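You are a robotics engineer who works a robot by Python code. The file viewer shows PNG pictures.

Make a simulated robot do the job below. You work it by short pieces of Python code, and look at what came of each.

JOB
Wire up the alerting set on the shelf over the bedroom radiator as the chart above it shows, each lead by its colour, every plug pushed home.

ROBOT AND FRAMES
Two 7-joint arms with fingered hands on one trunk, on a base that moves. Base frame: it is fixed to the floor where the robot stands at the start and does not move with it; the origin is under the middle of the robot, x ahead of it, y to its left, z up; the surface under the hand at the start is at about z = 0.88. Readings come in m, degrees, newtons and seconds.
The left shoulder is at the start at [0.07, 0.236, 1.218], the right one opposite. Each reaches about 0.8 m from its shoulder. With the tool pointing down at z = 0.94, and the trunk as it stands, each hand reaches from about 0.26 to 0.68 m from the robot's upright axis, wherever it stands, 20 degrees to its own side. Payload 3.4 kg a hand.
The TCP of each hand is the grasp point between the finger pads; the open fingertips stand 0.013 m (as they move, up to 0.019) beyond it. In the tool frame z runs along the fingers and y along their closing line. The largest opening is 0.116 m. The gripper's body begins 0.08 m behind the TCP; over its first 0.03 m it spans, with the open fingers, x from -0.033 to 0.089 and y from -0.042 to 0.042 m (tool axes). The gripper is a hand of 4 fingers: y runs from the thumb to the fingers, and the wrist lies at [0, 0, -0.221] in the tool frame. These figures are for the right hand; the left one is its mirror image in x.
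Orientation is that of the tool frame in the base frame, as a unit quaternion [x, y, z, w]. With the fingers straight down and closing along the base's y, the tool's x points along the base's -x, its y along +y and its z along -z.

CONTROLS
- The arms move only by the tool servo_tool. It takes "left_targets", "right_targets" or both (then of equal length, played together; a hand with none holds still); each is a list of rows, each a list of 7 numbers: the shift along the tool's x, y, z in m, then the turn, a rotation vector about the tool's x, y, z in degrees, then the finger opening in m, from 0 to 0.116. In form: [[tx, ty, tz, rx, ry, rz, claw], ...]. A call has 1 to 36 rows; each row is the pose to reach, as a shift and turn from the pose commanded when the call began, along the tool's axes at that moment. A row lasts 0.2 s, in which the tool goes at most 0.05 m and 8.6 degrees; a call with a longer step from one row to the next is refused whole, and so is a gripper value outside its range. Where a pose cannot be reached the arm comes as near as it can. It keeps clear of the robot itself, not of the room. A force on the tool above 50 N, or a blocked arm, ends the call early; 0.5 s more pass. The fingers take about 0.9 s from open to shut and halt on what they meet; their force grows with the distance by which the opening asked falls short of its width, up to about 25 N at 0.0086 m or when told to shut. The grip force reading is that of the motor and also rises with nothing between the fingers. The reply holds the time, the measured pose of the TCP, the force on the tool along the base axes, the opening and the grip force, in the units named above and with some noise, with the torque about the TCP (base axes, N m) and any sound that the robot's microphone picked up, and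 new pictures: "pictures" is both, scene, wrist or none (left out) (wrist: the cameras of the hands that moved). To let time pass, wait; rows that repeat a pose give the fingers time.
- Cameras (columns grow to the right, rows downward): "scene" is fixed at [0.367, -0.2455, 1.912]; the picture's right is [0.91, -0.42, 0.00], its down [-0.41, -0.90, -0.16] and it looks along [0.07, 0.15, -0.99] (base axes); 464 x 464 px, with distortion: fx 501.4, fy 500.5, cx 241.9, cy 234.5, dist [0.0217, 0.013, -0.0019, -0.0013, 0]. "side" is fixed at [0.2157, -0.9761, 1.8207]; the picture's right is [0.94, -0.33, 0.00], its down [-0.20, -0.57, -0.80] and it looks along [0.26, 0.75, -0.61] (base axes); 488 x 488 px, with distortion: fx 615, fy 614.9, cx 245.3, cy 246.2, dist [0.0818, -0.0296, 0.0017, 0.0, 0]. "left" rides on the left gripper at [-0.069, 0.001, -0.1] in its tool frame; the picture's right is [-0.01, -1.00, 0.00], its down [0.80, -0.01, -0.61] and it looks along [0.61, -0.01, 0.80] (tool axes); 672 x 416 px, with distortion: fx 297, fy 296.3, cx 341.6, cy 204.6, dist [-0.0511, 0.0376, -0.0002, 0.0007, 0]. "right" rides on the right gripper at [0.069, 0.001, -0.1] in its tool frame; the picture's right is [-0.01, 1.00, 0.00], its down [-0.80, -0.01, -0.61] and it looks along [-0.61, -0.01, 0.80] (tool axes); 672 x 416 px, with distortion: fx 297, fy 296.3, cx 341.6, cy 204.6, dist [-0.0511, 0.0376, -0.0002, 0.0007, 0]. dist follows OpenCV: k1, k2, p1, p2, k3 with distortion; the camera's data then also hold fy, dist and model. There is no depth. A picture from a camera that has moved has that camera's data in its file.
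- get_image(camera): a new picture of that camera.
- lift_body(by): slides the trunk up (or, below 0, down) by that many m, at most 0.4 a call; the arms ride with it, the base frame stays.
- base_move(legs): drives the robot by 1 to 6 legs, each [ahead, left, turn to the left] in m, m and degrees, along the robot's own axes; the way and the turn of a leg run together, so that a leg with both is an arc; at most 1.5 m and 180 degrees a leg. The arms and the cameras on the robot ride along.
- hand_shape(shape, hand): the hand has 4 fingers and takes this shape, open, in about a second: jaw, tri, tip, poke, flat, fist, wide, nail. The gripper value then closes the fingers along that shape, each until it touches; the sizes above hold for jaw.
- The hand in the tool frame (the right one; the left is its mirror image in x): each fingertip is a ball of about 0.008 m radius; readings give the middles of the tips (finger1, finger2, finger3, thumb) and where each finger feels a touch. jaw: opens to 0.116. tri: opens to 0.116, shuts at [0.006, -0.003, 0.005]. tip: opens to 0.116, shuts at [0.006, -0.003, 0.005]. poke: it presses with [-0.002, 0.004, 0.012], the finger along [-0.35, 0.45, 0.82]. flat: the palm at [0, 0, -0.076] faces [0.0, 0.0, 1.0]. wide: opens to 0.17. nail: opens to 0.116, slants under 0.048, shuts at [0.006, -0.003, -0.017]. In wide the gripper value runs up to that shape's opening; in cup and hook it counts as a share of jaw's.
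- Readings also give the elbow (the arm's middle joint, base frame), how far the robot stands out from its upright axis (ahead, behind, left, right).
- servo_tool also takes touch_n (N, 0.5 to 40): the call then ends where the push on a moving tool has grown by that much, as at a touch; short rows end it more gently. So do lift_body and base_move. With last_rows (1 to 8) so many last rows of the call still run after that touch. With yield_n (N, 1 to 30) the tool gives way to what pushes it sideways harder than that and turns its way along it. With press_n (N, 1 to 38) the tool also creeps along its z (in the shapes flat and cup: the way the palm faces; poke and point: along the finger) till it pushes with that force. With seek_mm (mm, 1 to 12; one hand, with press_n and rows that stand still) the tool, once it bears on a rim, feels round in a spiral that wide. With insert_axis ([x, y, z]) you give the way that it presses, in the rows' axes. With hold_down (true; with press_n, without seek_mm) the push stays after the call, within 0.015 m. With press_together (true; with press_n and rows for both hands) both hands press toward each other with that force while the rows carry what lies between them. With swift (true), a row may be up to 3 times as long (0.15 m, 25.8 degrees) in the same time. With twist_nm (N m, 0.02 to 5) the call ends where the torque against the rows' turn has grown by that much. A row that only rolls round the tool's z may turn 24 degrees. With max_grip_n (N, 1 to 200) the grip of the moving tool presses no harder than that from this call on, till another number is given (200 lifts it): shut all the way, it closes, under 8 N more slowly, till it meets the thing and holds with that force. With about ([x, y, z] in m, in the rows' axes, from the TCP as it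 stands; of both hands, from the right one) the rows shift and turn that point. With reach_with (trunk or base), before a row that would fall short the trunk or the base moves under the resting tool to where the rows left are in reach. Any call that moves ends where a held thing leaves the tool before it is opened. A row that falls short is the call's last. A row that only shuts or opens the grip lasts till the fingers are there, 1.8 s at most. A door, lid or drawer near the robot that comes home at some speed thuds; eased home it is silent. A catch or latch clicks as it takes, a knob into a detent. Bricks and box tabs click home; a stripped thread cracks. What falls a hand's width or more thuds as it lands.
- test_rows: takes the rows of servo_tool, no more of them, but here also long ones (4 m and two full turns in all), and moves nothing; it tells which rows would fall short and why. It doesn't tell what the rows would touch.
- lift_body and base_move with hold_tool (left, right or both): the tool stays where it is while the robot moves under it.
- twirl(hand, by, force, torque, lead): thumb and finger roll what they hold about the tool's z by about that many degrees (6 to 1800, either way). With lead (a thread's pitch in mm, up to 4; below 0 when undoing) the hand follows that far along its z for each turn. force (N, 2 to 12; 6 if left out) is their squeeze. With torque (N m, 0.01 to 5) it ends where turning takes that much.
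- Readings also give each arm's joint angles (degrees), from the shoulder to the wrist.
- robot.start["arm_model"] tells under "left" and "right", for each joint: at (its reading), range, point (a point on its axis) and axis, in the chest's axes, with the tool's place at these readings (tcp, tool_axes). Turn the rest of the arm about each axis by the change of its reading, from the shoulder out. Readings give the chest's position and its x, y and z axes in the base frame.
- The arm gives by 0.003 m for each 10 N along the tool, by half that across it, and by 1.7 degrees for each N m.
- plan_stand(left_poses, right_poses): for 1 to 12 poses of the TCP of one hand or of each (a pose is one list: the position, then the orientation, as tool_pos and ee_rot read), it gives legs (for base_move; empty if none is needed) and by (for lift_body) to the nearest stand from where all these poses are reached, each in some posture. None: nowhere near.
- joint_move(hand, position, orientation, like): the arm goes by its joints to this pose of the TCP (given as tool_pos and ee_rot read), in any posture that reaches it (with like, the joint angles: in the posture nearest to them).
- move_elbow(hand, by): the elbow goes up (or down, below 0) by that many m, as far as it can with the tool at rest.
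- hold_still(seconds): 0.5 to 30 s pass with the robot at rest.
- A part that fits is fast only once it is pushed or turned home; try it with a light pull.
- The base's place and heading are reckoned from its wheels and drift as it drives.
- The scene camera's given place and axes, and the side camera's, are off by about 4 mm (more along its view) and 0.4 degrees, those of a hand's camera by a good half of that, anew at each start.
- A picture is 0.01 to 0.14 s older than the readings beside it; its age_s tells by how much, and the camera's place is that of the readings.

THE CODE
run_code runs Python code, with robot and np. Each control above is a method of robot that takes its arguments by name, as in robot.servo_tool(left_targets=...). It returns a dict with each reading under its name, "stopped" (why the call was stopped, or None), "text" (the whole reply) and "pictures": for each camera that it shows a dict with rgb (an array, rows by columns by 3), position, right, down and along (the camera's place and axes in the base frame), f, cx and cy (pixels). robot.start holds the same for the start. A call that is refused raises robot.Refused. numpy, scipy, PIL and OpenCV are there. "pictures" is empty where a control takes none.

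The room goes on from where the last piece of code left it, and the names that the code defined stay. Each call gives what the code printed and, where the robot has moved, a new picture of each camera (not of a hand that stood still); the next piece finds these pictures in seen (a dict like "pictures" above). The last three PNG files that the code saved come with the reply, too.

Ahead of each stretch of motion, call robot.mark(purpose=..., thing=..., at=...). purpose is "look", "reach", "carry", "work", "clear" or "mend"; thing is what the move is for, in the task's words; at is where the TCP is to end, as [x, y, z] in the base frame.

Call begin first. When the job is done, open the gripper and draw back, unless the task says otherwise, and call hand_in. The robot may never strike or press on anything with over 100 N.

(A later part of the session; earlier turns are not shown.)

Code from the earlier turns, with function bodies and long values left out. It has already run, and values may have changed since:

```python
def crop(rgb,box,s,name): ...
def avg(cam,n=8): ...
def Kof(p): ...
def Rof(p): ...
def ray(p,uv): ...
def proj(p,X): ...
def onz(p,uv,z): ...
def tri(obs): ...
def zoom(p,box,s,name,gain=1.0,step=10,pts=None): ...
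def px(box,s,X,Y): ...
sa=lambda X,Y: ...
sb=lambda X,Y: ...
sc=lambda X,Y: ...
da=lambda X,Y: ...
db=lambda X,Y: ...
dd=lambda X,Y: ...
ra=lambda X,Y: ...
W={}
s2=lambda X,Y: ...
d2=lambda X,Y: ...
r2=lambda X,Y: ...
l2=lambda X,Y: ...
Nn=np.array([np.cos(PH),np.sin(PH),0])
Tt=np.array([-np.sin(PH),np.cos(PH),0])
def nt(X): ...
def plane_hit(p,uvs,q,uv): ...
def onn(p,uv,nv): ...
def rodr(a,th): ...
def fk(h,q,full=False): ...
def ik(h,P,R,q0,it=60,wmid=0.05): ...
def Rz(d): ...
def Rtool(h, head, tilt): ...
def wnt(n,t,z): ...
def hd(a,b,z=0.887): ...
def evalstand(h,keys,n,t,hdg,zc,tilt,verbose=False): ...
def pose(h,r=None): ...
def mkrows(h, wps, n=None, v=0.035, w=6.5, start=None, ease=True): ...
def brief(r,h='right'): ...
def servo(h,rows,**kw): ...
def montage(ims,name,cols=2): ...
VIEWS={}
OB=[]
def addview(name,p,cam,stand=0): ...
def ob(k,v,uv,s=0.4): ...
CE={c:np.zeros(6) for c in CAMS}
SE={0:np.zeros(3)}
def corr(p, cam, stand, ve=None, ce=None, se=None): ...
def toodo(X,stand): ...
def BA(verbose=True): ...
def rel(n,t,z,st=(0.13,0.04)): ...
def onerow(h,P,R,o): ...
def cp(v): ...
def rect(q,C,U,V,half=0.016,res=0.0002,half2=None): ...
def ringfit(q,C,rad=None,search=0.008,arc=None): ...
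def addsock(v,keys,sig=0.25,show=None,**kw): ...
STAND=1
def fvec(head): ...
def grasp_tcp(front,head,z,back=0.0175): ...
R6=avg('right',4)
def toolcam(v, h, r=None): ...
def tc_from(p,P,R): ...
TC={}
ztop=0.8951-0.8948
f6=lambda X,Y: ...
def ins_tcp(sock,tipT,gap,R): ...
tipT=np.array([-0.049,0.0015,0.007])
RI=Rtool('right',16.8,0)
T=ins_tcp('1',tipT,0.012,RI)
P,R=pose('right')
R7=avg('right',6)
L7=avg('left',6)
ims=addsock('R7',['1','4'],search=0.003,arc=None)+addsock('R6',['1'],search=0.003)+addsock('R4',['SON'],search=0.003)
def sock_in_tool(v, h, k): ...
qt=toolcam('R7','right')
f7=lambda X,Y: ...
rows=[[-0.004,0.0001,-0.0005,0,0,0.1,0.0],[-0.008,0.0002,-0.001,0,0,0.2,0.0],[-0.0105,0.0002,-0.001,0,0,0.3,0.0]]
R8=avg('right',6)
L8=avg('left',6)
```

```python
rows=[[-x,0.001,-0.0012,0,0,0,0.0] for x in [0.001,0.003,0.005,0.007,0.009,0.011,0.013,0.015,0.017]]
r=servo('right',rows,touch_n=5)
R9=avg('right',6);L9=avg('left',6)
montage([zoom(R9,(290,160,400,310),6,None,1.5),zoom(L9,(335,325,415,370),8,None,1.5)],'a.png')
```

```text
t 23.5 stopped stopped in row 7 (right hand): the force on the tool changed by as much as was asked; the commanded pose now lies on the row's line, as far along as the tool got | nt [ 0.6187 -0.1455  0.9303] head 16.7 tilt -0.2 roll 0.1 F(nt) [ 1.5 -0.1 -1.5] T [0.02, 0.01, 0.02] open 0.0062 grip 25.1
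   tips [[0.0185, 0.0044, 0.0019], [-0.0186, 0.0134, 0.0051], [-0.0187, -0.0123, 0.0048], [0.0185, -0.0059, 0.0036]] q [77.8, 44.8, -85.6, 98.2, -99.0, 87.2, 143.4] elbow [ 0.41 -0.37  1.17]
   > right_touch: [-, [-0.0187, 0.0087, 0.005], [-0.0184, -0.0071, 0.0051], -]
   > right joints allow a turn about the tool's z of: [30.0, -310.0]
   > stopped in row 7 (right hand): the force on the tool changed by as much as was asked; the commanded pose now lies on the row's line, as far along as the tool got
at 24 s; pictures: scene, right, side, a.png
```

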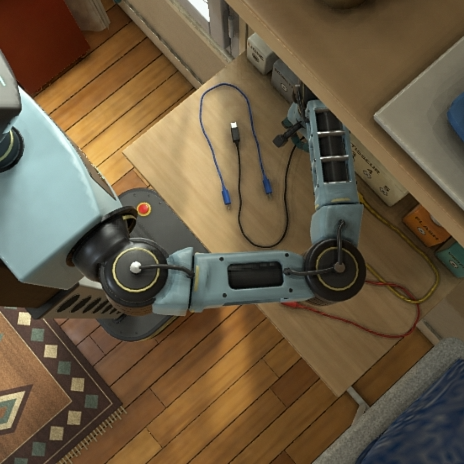

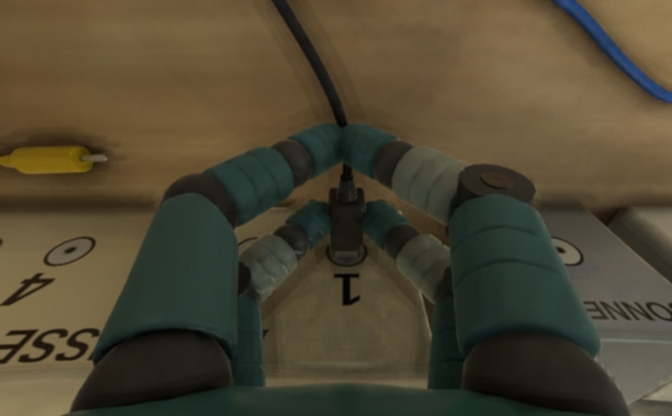

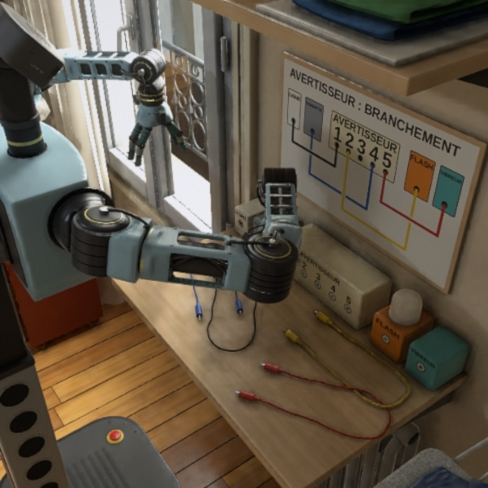

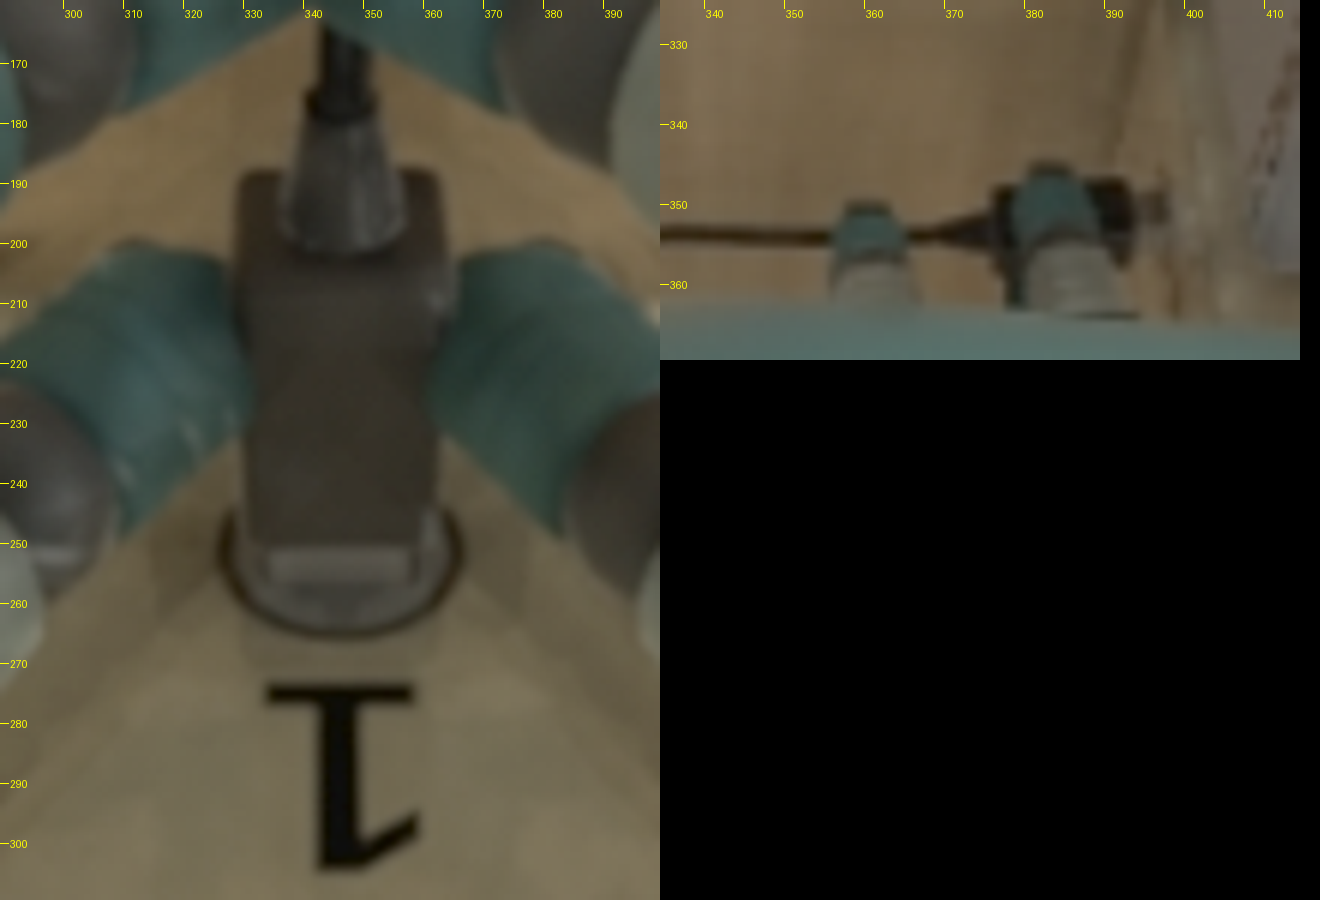

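```python
try:
    r=servo('right',[[0,0,0,0,0,0,0.0]]*7,press_n=14,insert_axis=[-1,0,0])
except robot.Refused as e: print('refused',e)
R9=avg('right',6);L9=avg('left',6)
montage([zoom(R9,(290,160,400,310),6,None,1.5),zoom(L9,(335,325,415,370),8,None,1.5)],'a.png')
```

```text
t 25.3 stopped None | nt [ 0.6197 -0.1458  0.9306] head 16.7 tilt -0.7 roll -0.1 F(nt) [-15.5  -0.6  -1.2] T [-0.02, 0.12, -0.01] open 0.0062 grip 25.1
   tips [[0.0185, 0.0044, 0.0019], [-0.0188, 0.0129, 0.0055], [-0.0187, -0.0123, 0.0048], [0.0192, -0.0055, 0.0023]] q [77.9, 43.7, -85.6, 96.0, -98.5, 87.5, 142.4] elbow [ 0.41 -0.37  1.17]
   > left_mean force: [0.1, 0.08, 0.09]
   > right_mean force: [-9.19, -2.91, -0.94]
   > right_touch: [-, [-0.0189, 0.009, 0.0042], [-0.0188, -0.0065, 0.0051], -]
   > right joints allow a turn about the tool's z of: [30.0, -310.0]
at 25 s; pictures: scene, side, a.png
```

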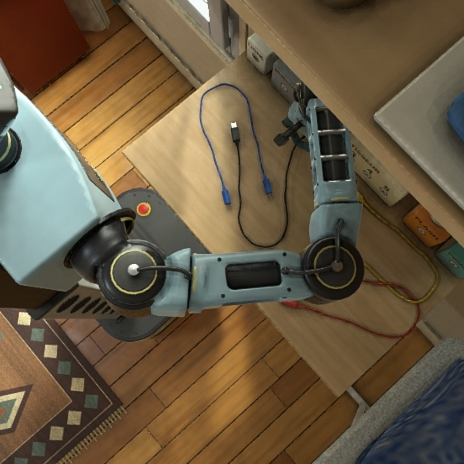

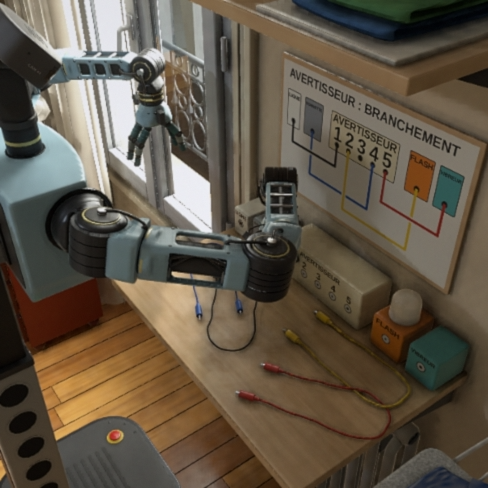

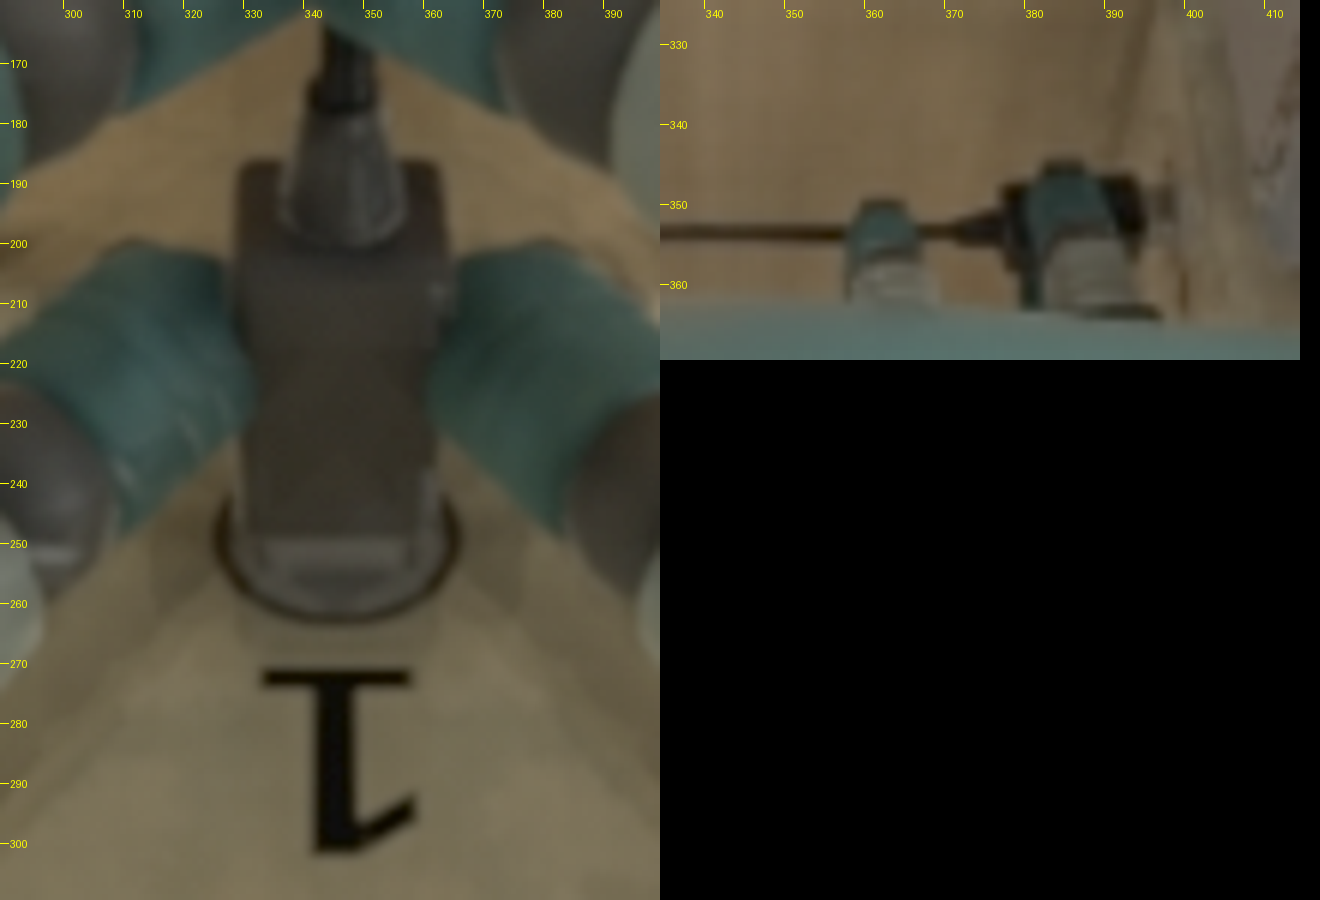

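```python
try:
    r=servo('right',[[0,0,0,0,0,0,0.0]]*4,press_n=24,insert_axis=[-1,0,0],seek_mm=2)
except robot.Refused as e: print('refused',e)
R9=avg('right',6);L9=avg('left',6)
montage([zoom(R9,(290,160,400,310),6,None,1.5),zoom(L9,(335,325,415,370),8,None,1.5)],'a.png')
```

```text
t 41.8 stopped None | nt [ 0.6206 -0.1457  0.9308] head 16.7 tilt -0.5 roll -0.2 F(nt) [ 0.2  0.4 -4.1] T [-0.03, 0.05, -0.02] open 0.0063 grip 24.9
   tips [[0.0185, 0.0044, 0.0019], [-0.0188, 0.0129, 0.0055], [-0.0187, -0.0123, 0.0048], [0.0192, -0.0055, 0.0023]] q [77.2, 44.4, -84.7, 97.6, -99.4, 87.7, 143.1] elbow [ 0.42 -0.37  1.17]
   > left_mean force: [-0.01, 0.02, -0.02]
   > right_mean force: [-5.3, -1.39, -1.64]
   > right_touch: [-, [-0.0186, 0.0094, 0.0052], [-0.0184, -0.007, 0.005], -]
   > right joints allow a turn about the tool's z of: [30.0, -310.0]
   > the right tool went since the first touch: [0.0007, 0.0001, -0.0006]
at 42 s; pictures: scene, side, a.png
```

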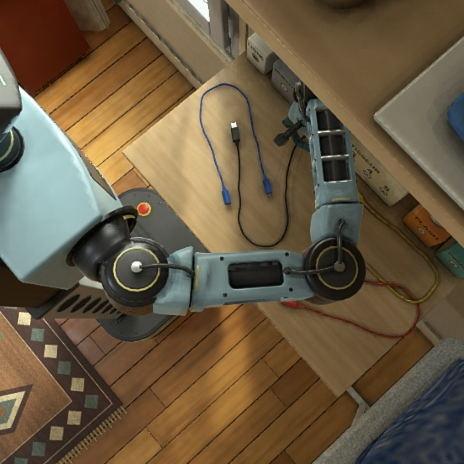

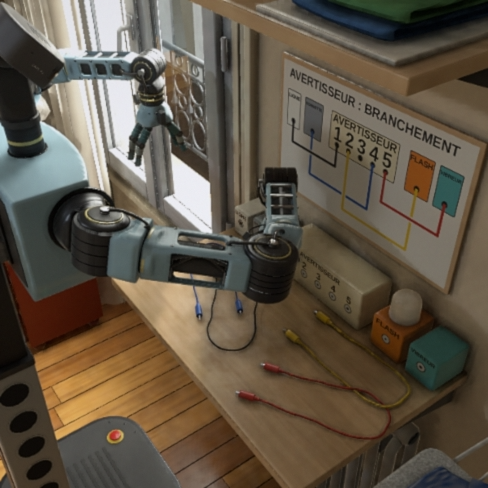

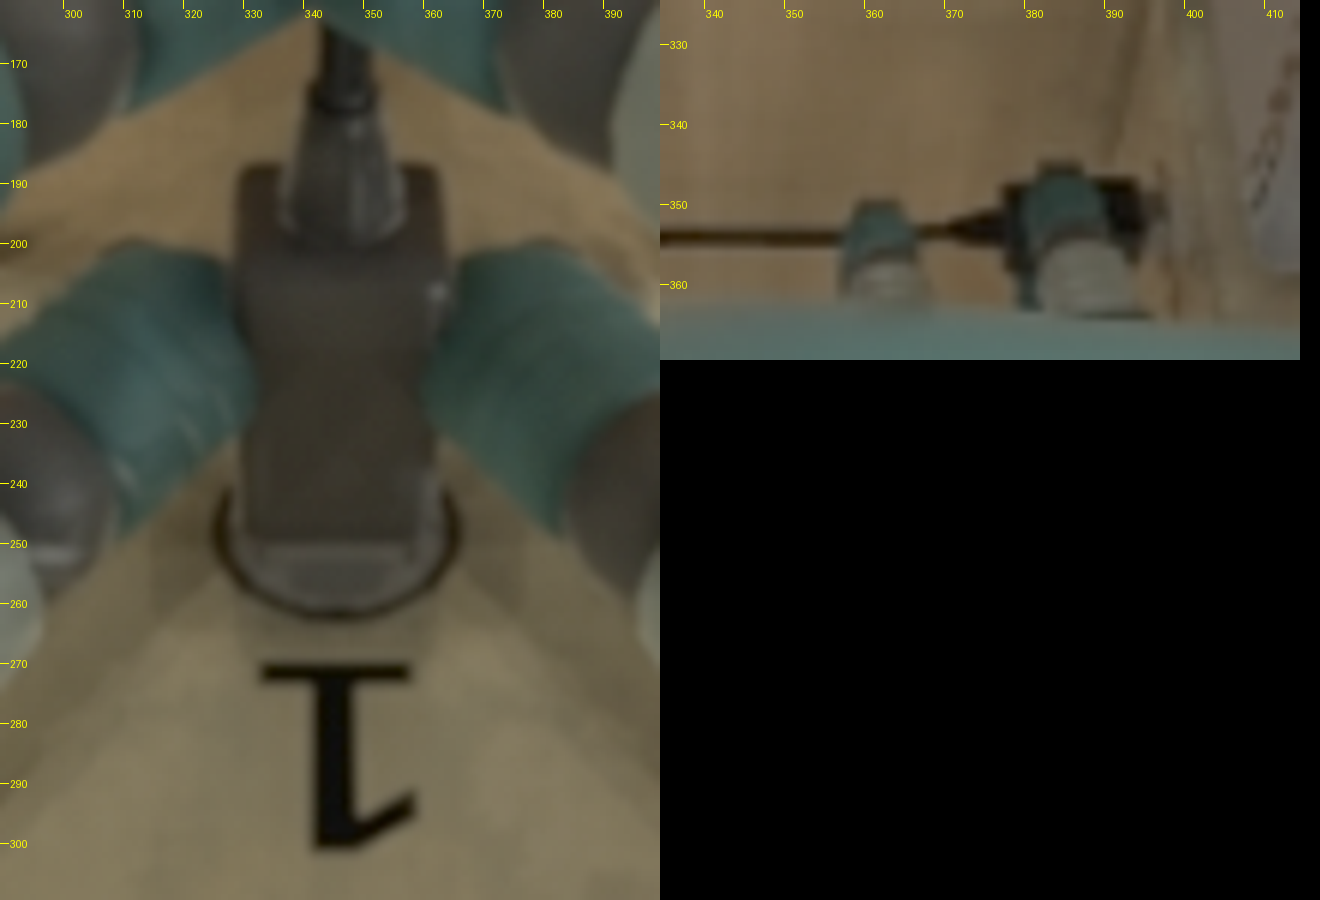

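```python
r=servo('right',[[0,0,0.0008,0,0,0,0.0]]*10,press_n=24,insert_axis=[-1,0,0])
R9=avg('right',6);L9=avg('left',6)
montage([zoom(R9,(290,160,400,310),6,None,1.5),zoom(L9,(335,325,415,370),8,None,1.5)],'a.png')
```

```text
t 44.3 stopped None | nt [ 0.6266 -0.1446  0.9288] head 16.8 tilt -0.8 roll -0.1 F(nt) [-22.7   0.   -1.4] T [-0.05, 0.16, 0.02] open 0.0063 grip 25.2
   tips [[0.0185, 0.0044, 0.0019], [-0.0188, 0.0129, 0.0055], [-0.0187, -0.0123, 0.0048], [0.0192, -0.0055, 0.0023]] q [77.3, 42.2, -84.7, 93.3, -98.9, 88.0, 140.9] elbow [ 0.42 -0.36  1.17]
   > left_mean force: [0.09, 0.11, -0.05]
   > right_mean force: [-16.82, -5.76, -1.36]
   > right_touch: [-, [-0.0195, 0.0086, 0.0048], [-0.0191, -0.0067, 0.0052], -]
   > right joints allow a turn about the tool's z of: [30.0, -310.0]
   > heard: snap
at 44 s; pictures: scene, right, left, side, a.png
```

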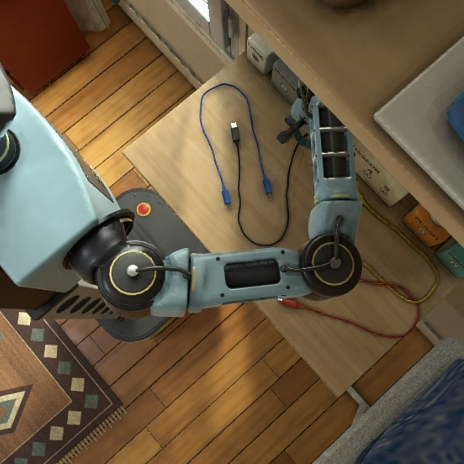

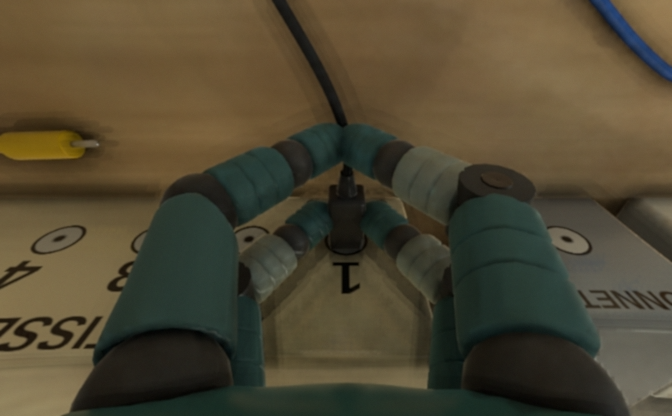

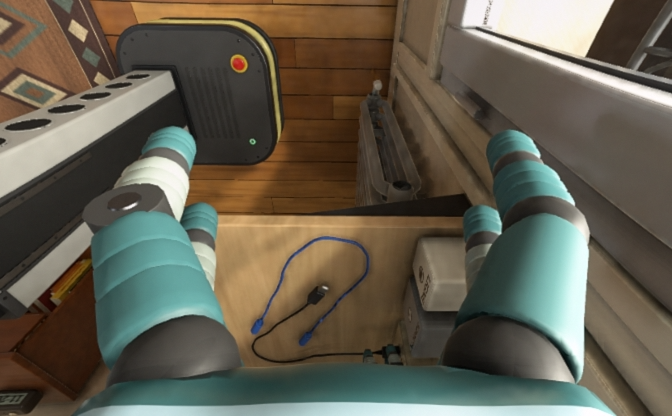

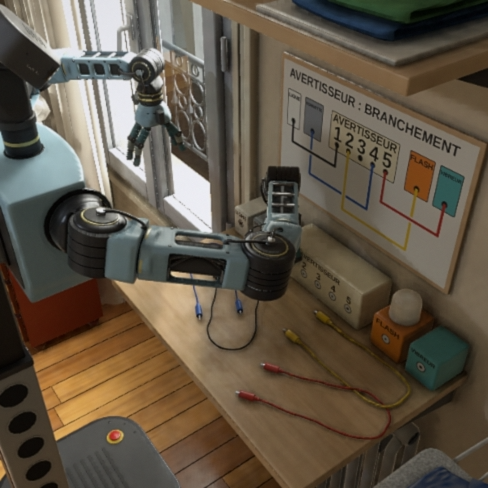

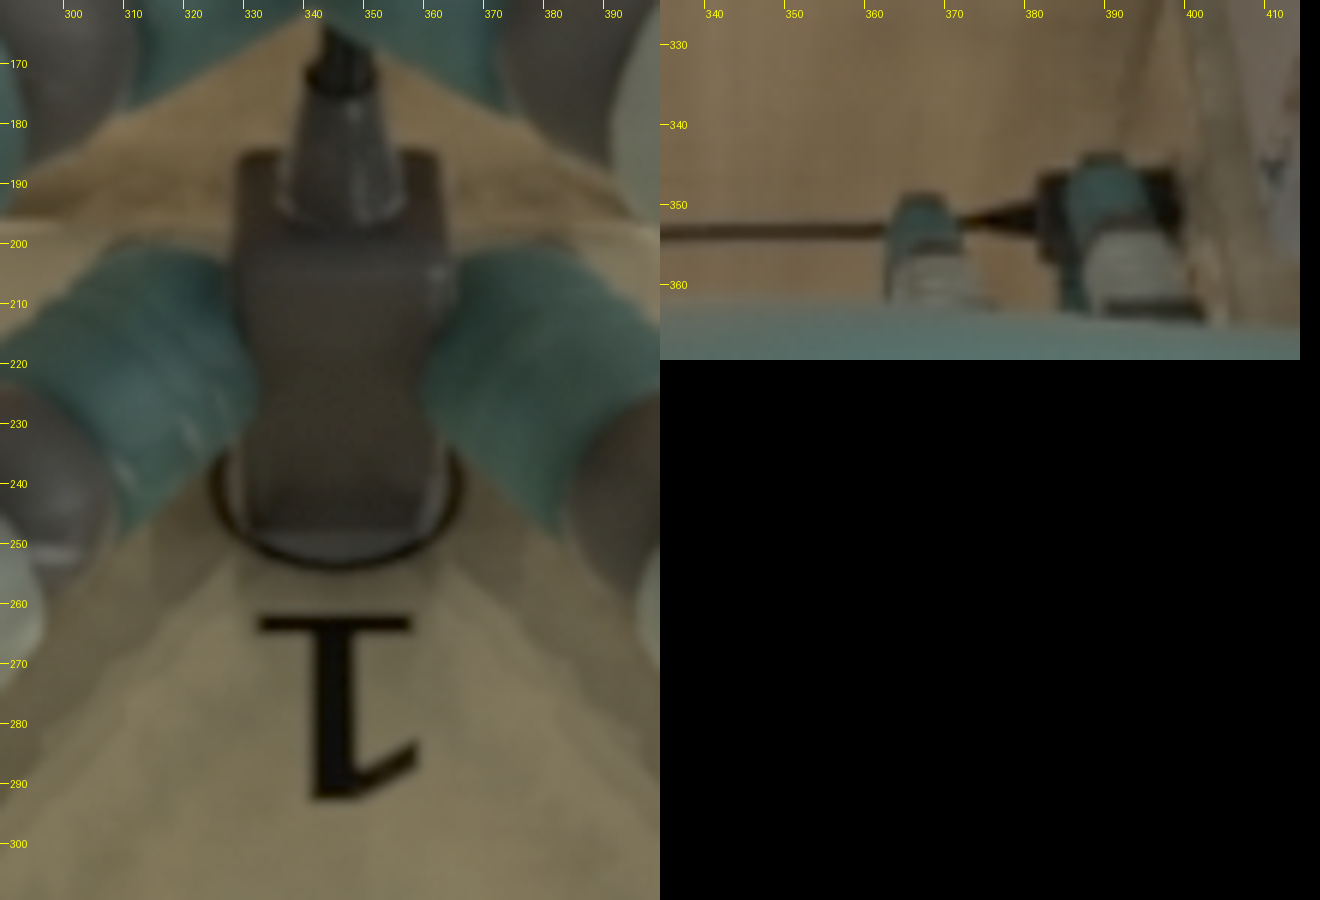

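```python
r=servo('right',[[0,0,0,0,0,0,0.0]]*6,press_n=3,insert_axis=[1,0,0])
R9=avg('right',6);L9=avg('left',6)
montage([zoom(R9,(290,160,400,310),6,None,1.5),zoom(L9,(335,325,415,370),8,None,1.5)],'a.png')
zoom(L9,(220,215,420,365),6,'b.png',1.4)
```

```text
t 45.8 stopped None | nt [ 0.6248 -0.1445  0.9299] head 16.7 tilt -0.2 roll 0.0 F(nt) [ 7.1  0.  -1.1] T [0.01, -0.01, 0.01] open 0.0063 grip 25.3
   tips [[0.0185, 0.0044, 0.0019], [-0.0188, 0.0129, 0.0055], [-0.0187, -0.0123, 0.0048], [0.0192, -0.0055, 0.0023]] q [77.1, 44.3, -84.5, 97.2, -99.7, 87.6, 143.0] elbow [ 0.42 -0.37  1.17]
   > left_mean force: [-0.01, -0.24, -0.06]
   > right_mean force: [-0.46, -0.5, -1.8]
   > right_touch: [-, [-0.0189, 0.009, 0.0049], [-0.0188, -0.0069, 0.0053], -]
   > right joints allow a turn about the tool's z of: [30.0, -310.0]
at 46 s; pictures: scene, left, side, a.png, b.png
```

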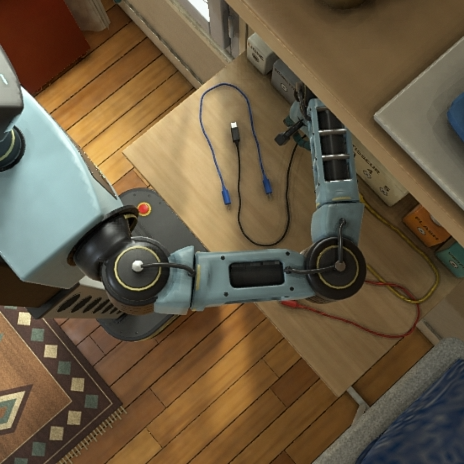

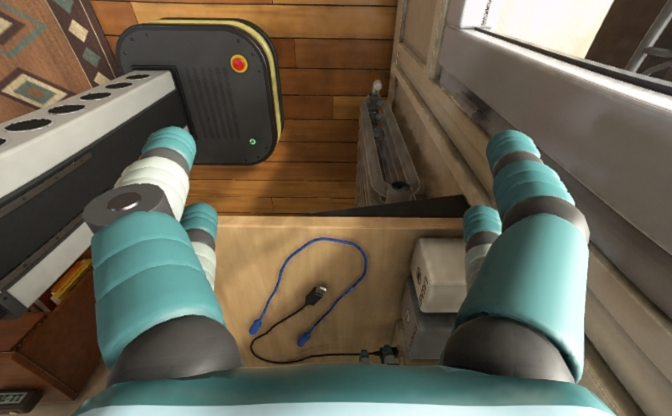

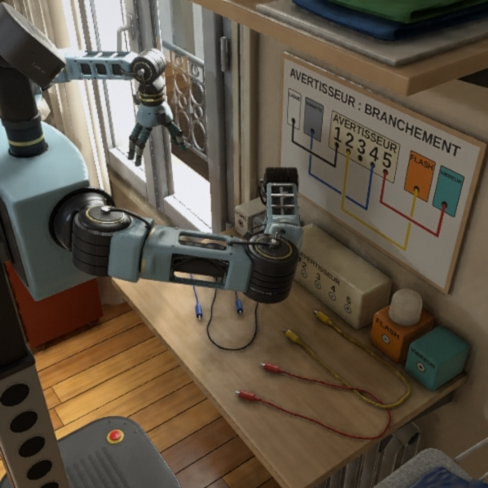

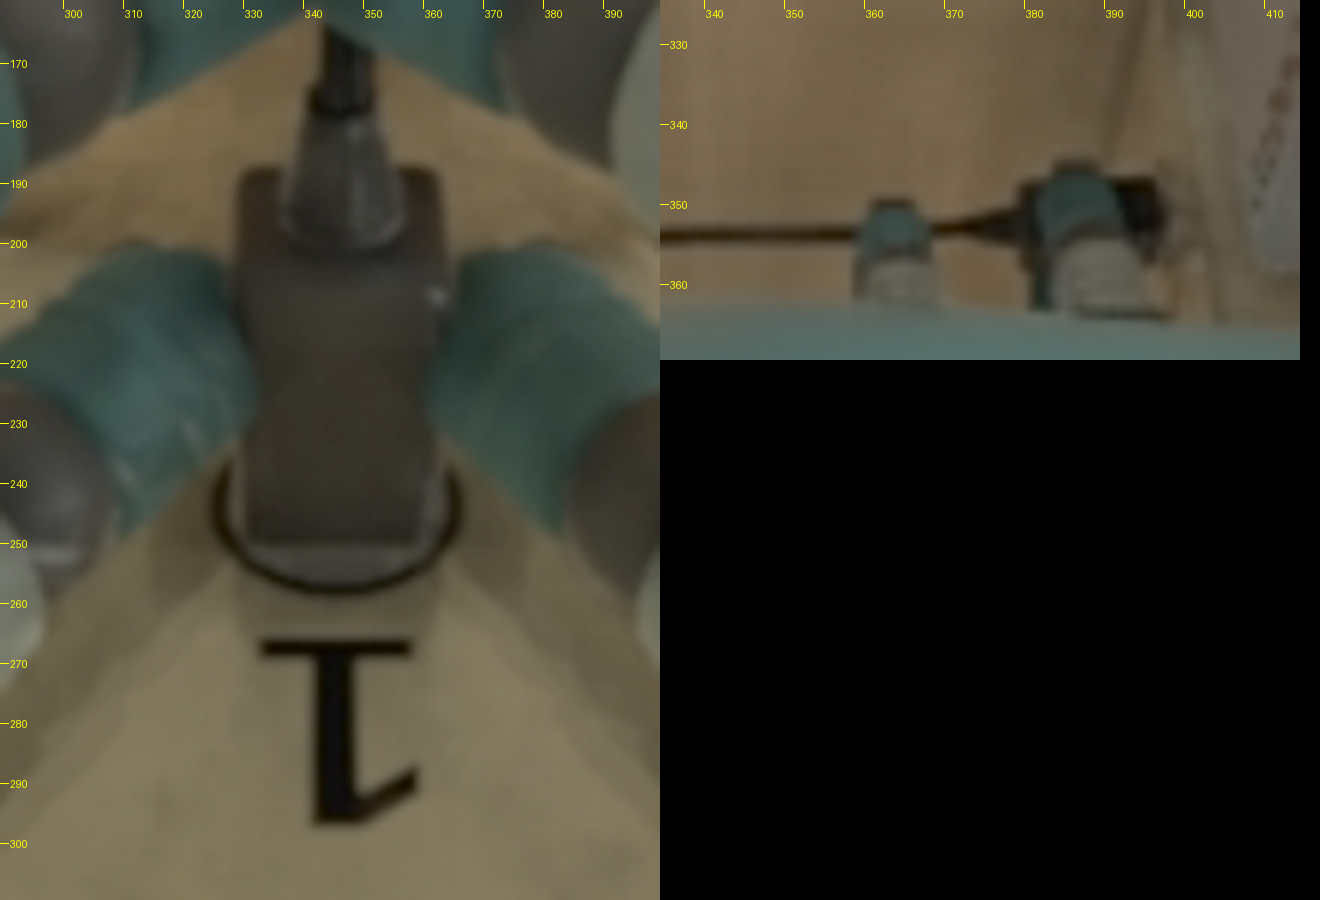

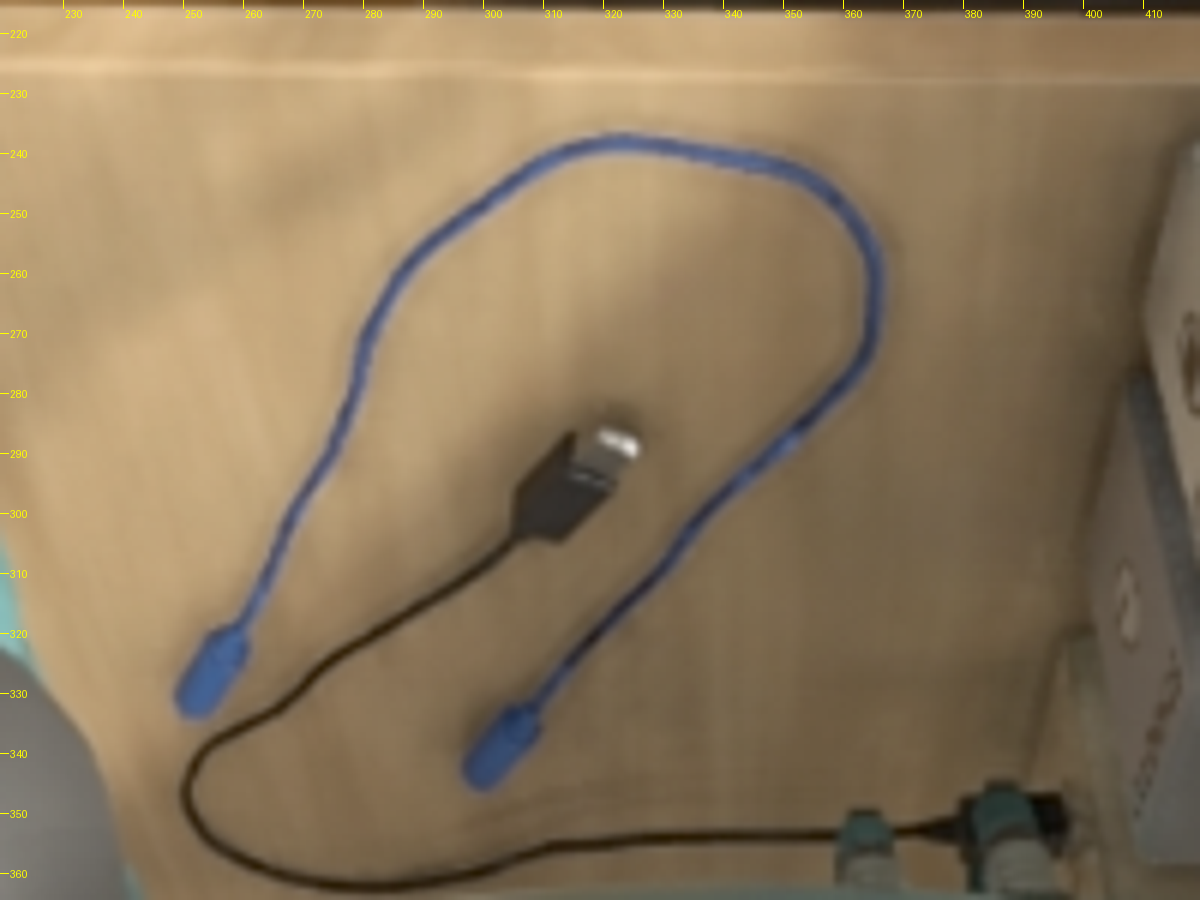

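```python
P,R=pose('right')
robot.mark(purpose="clear",thing="black lead's plug in socket 1",at=[float(a) for a in P-0.012*Nn+[0,0,0.03]])
r=servo('right',[[0,0,0,0,0,0,0.028]])
hk=74.8;G=grasp_tcp(W['k2f'],hk,0.895,back=0.018)
robot.mark(purpose="reach",thing="black lead's other plug",at=[float(a) for a in G])
P,R=pose('right')
rows=mkrows('right',[(P-0.014*Nn+[0,0,0.028],Rtool('right',19,0),0.028),((P+G)/2-0.012*Nn+[0,0,0.045],Rtool('right',48,0),0.028),(G+[0,0,0.022],Rtool('right',hk,0),0.028)],v=0.03,w=6.3)
r=servo('right',rows)
R10=avg('right',6);addview('R10',R10,'right',1)
q=cp('R10');zoom(R10,(270,110,420,290),6,'a.png',1.4,10,pts=proj(q,[W['k2f'],W['k2r']]))
```

```text
t 48.2 stopped None | nt [ 0.625  -0.1442  0.9303] head 16.7 tilt -0.4 roll -0.1 F(nt) [ 0.  -0.6 -0.9] T [0.0, -0.01, -0.02] open 0.0296 grip 0.2
   tips [[0.0192, 0.0238, 0.0036], [-0.018, 0.0235, 0.0036], [-0.0192, -0.023, 0.0039], [0.0188, -0.0233, 0.0041]] q [77.1, 43.8, -84.5, 96.4, -99.5, 87.8, 142.6] elbow [ 0.42 -0.37  1.17]
   > left_mean force: [-0.11, -0.02, 0.11]
   > right_mean force: [0.36, -0.21, -0.72]
   > right joints allow a turn about the tool's z of: [30.0, -310.0]
t 51.4 stopped None | nt [ 0.5068 -0.0567  0.9174] head 74.9 tilt 0.2 roll 0.0 F(nt) [ 0.4 -0.  -0.9] T [0.01, -0.03, 0.01] open 0.0287 grip 0.0
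   tips [[0.0191, 0.0217, 0.0047], [-0.0184, 0.0222, 0.0036], [-0.019, -0.0222, 0.0035], [0.0191, -0.0222, 0.0044]] q [74.9, 39.5, -89.1, 119.4, -104.7, 87.9, 112.1] elbow [ 0.43 -0.35  1.16]
   > right joints allow a turn about the tool's z of: [60.0, -280.0]
at 51 s; pictures: scene, right, side, a.png
```

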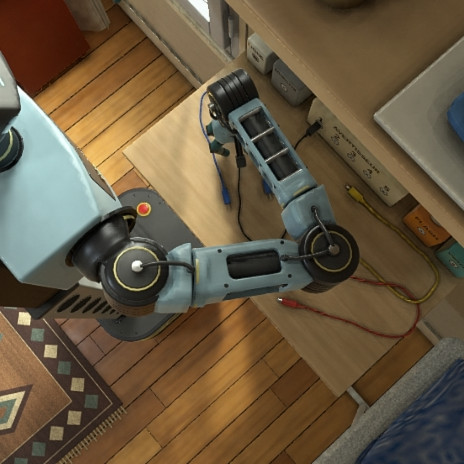

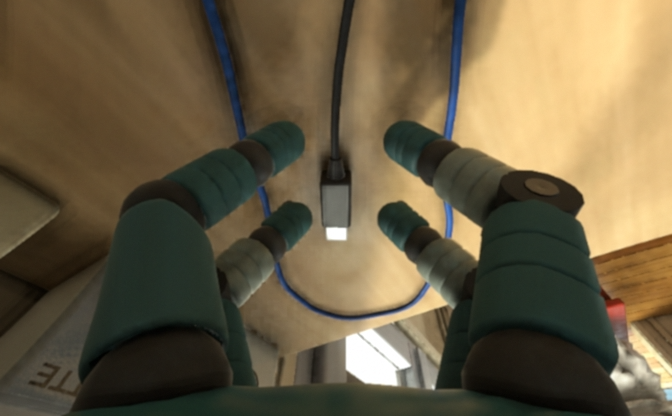

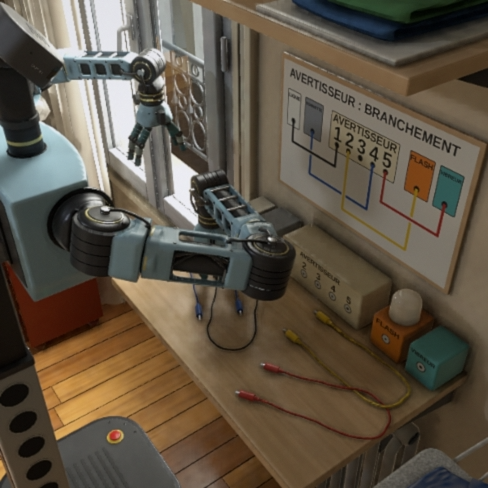

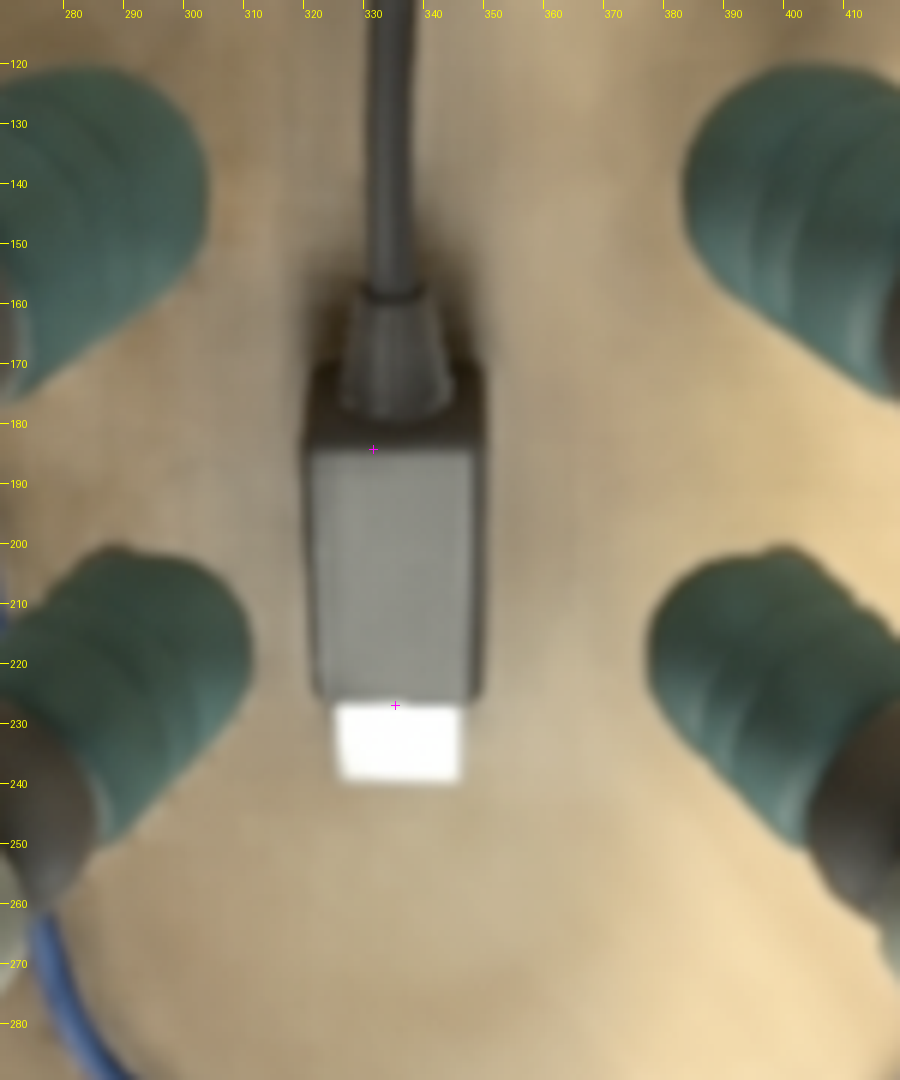

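```python
def final_grasp(h,v,uvf,uvr,zw,back=0.0175,zg=0.895,y0=0.0015,op=0.028,close=True):
    P,R=pose(h);qt=toolcam(v,h);sg=1 if h=='right' else -1
    zt=P[2]-zw;F=onz(qt,uvf,zt);B=onz(qt,uvr,zt);d=(F-B)/np.linalg.norm(F-B)
    yaw=np.degrees(np.arctan2(-sg*d[1],-sg*d[0]));Q=Rz(yaw)
    T=F-d*(back+0.019)-Q@np.array([0,y0,0]);dz=P[2]-zg
    print('front',F,'rear',B,'len',np.linalg.norm(F-B),'yaw',yaw,'shift',T[:2],dz)
    rows=[[T[0]*a,T[1]*a,dz*b,0,0,yaw*a,op] for a,b in [(0.6,0.2),(1,0.5),(1,0.8),(1,0.95),(1,1),(1,1)]]
    if close: rows.append(rows[-1][:6]+[0.0])
    return [[float(x) for x in a] for a in rows]
rows=final_grasp('right','R10',(335.8,226.5),(335.0,184.2),0.8948)
r=servo('right',rows)
R11=avg('right',6);addview('R11',R11,'right',1)
zoom(R11,(290,160,400,310),6,'a.png',1.5)
```

```text
front [-0.0392 -0.0031  0.0226] rear [-0.0119 -0.003   0.0226] len 0.027269463791493 yaw 0.12104648531570306 shift [-0.0027 -0.0045] 0.022399999999999975
t 54.4 stopped None | nt [ 0.5123 -0.0568  0.8949] head 74.9 tilt 0.1 roll -0.1 F(nt) [ 0.4 -0.2  2.5] T [-0.06, -0.03, 0.05] open 0.0 grip 24.8
   tips [[0.0184, 0.0082, 0.0061], [-0.0194, 0.0153, 0.0037], [-0.0191, -0.0128, 0.0037], [0.019, -0.0059, 0.0055]] q [73.9, 38.8, -91.8, 116.9, -106.9, 85.0, 111.0] elbow [ 0.42 -0.35  1.15]
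   > left_mean force: [0.0, 0.08, 0.08]
   > right_mean force: [0.29, -0.08, 1.06]
   > right_touch: [-, [-0.0181, 0.0094, 0.0038], [-0.0199, -0.0064, 0.0038], [0.0205, -0.0064, 0.0138]]
   > right joints allow a turn about the tool's z of: [60.0, -280.0]
at 55 s; pictures: scene, right, side, a.png
```

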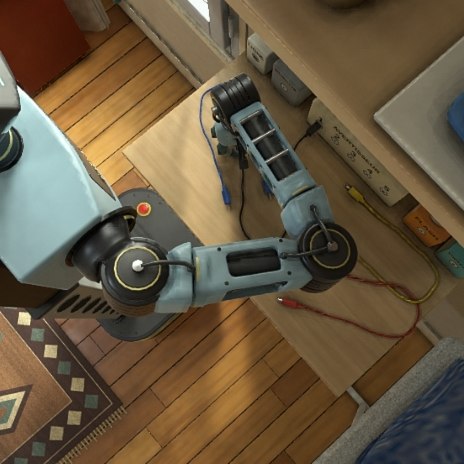

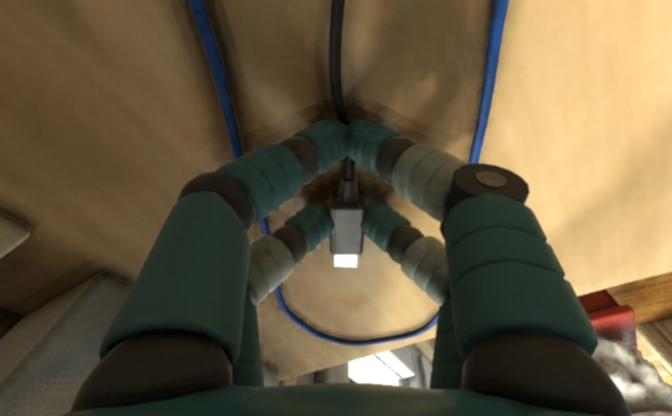

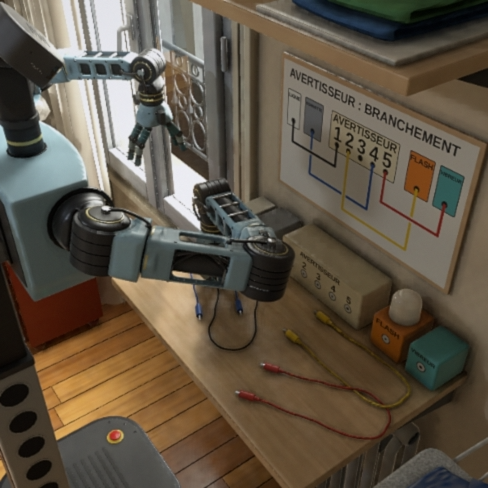

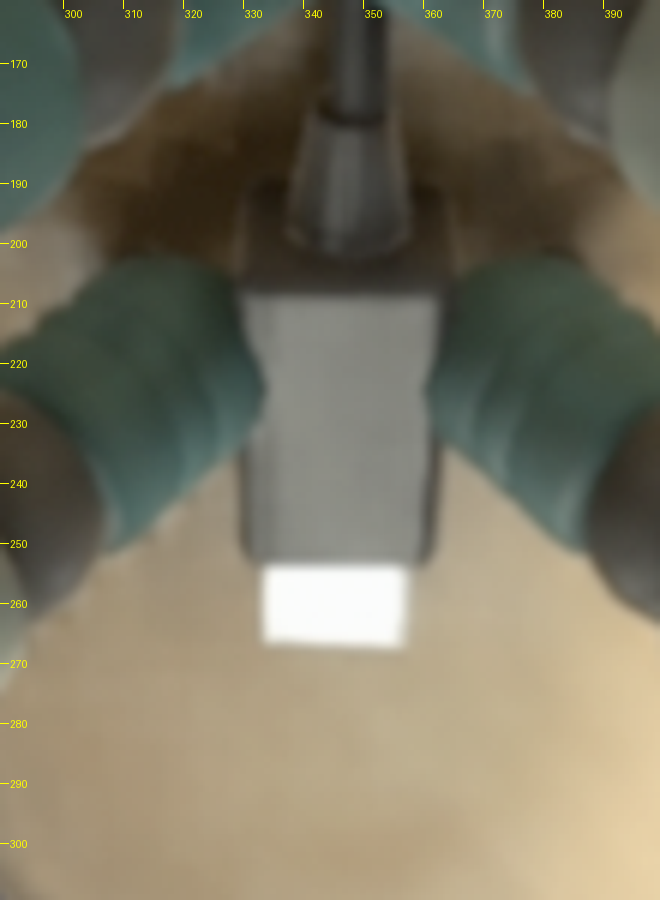

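```python
qt=toolcam('R11','right');g=lambda X,Y:px((290,160),6,X,Y)
print(onz(qt,g(336,566),0.0001),onz(qt,g(345,294),0.0001),onz(qt,g(333,646),0.003))
RI=Rtool('right',17.8,0)
T=ins_tcp('LIGNE',[-0.049,0.0003,0.0078],0.010,RI);P,R=pose('right');print(nt(T))
robot.mark(purpose="carry",thing="black lead's plug to the LIGNE socket",at=[float(a) for a in T])
rows=mkrows('right',[(P+0.006*fvec(75)+[0,0,0.022],Rtool('right',72,0),0.0),(T-0.035*Nn-0.02*Tt+[0,0,0.004],Rtool('right',34,0),0.0),(T,RI,0.0)],v=0.024,w=6)
r=servo('right',rows)
R12=avg('right',6);L12=avg('left',6);addview('R12',R12,'right',1)
montage([zoom(R12,(290,160,400,310),6,None,1.5),zoom(L12,(345,240,445,320),7,None,1.5)],'a.png')
```

```text
[-0.0366  0.002   0.0001] [-0.0093  0.0025  0.0001] [-0.0495  0.0018  0.003 ]
[0.6018 0.0525 0.9301]
t 58.0 stopped None | nt [0.6021 0.0522 0.9294] head 17.7 tilt 0.0 roll 0.1 F(nt) [ 0.   0.1 -0.5] T [0.0, 0.01, 0.01] open 0.0 grip 24.8
   tips [[0.0184, 0.0066, 0.0047], [-0.0188, 0.0147, 0.0049], [-0.0192, -0.0118, 0.0033], [0.0181, -0.0055, 0.0054]] q [76.1, 11.3, -84.1, 82.1, -104.0, 91.0, 159.2] elbow [ 0.47 -0.22  1.15]
   > right_touch: [-, [-0.0182, 0.0089, 0.0037], [-0.0195, -0.0075, 0.0045], -]
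   > right joints allow a turn about the tool's z of: [10.0, -330.0]
at 58 s; pictures: scene, right, side, a.png
```

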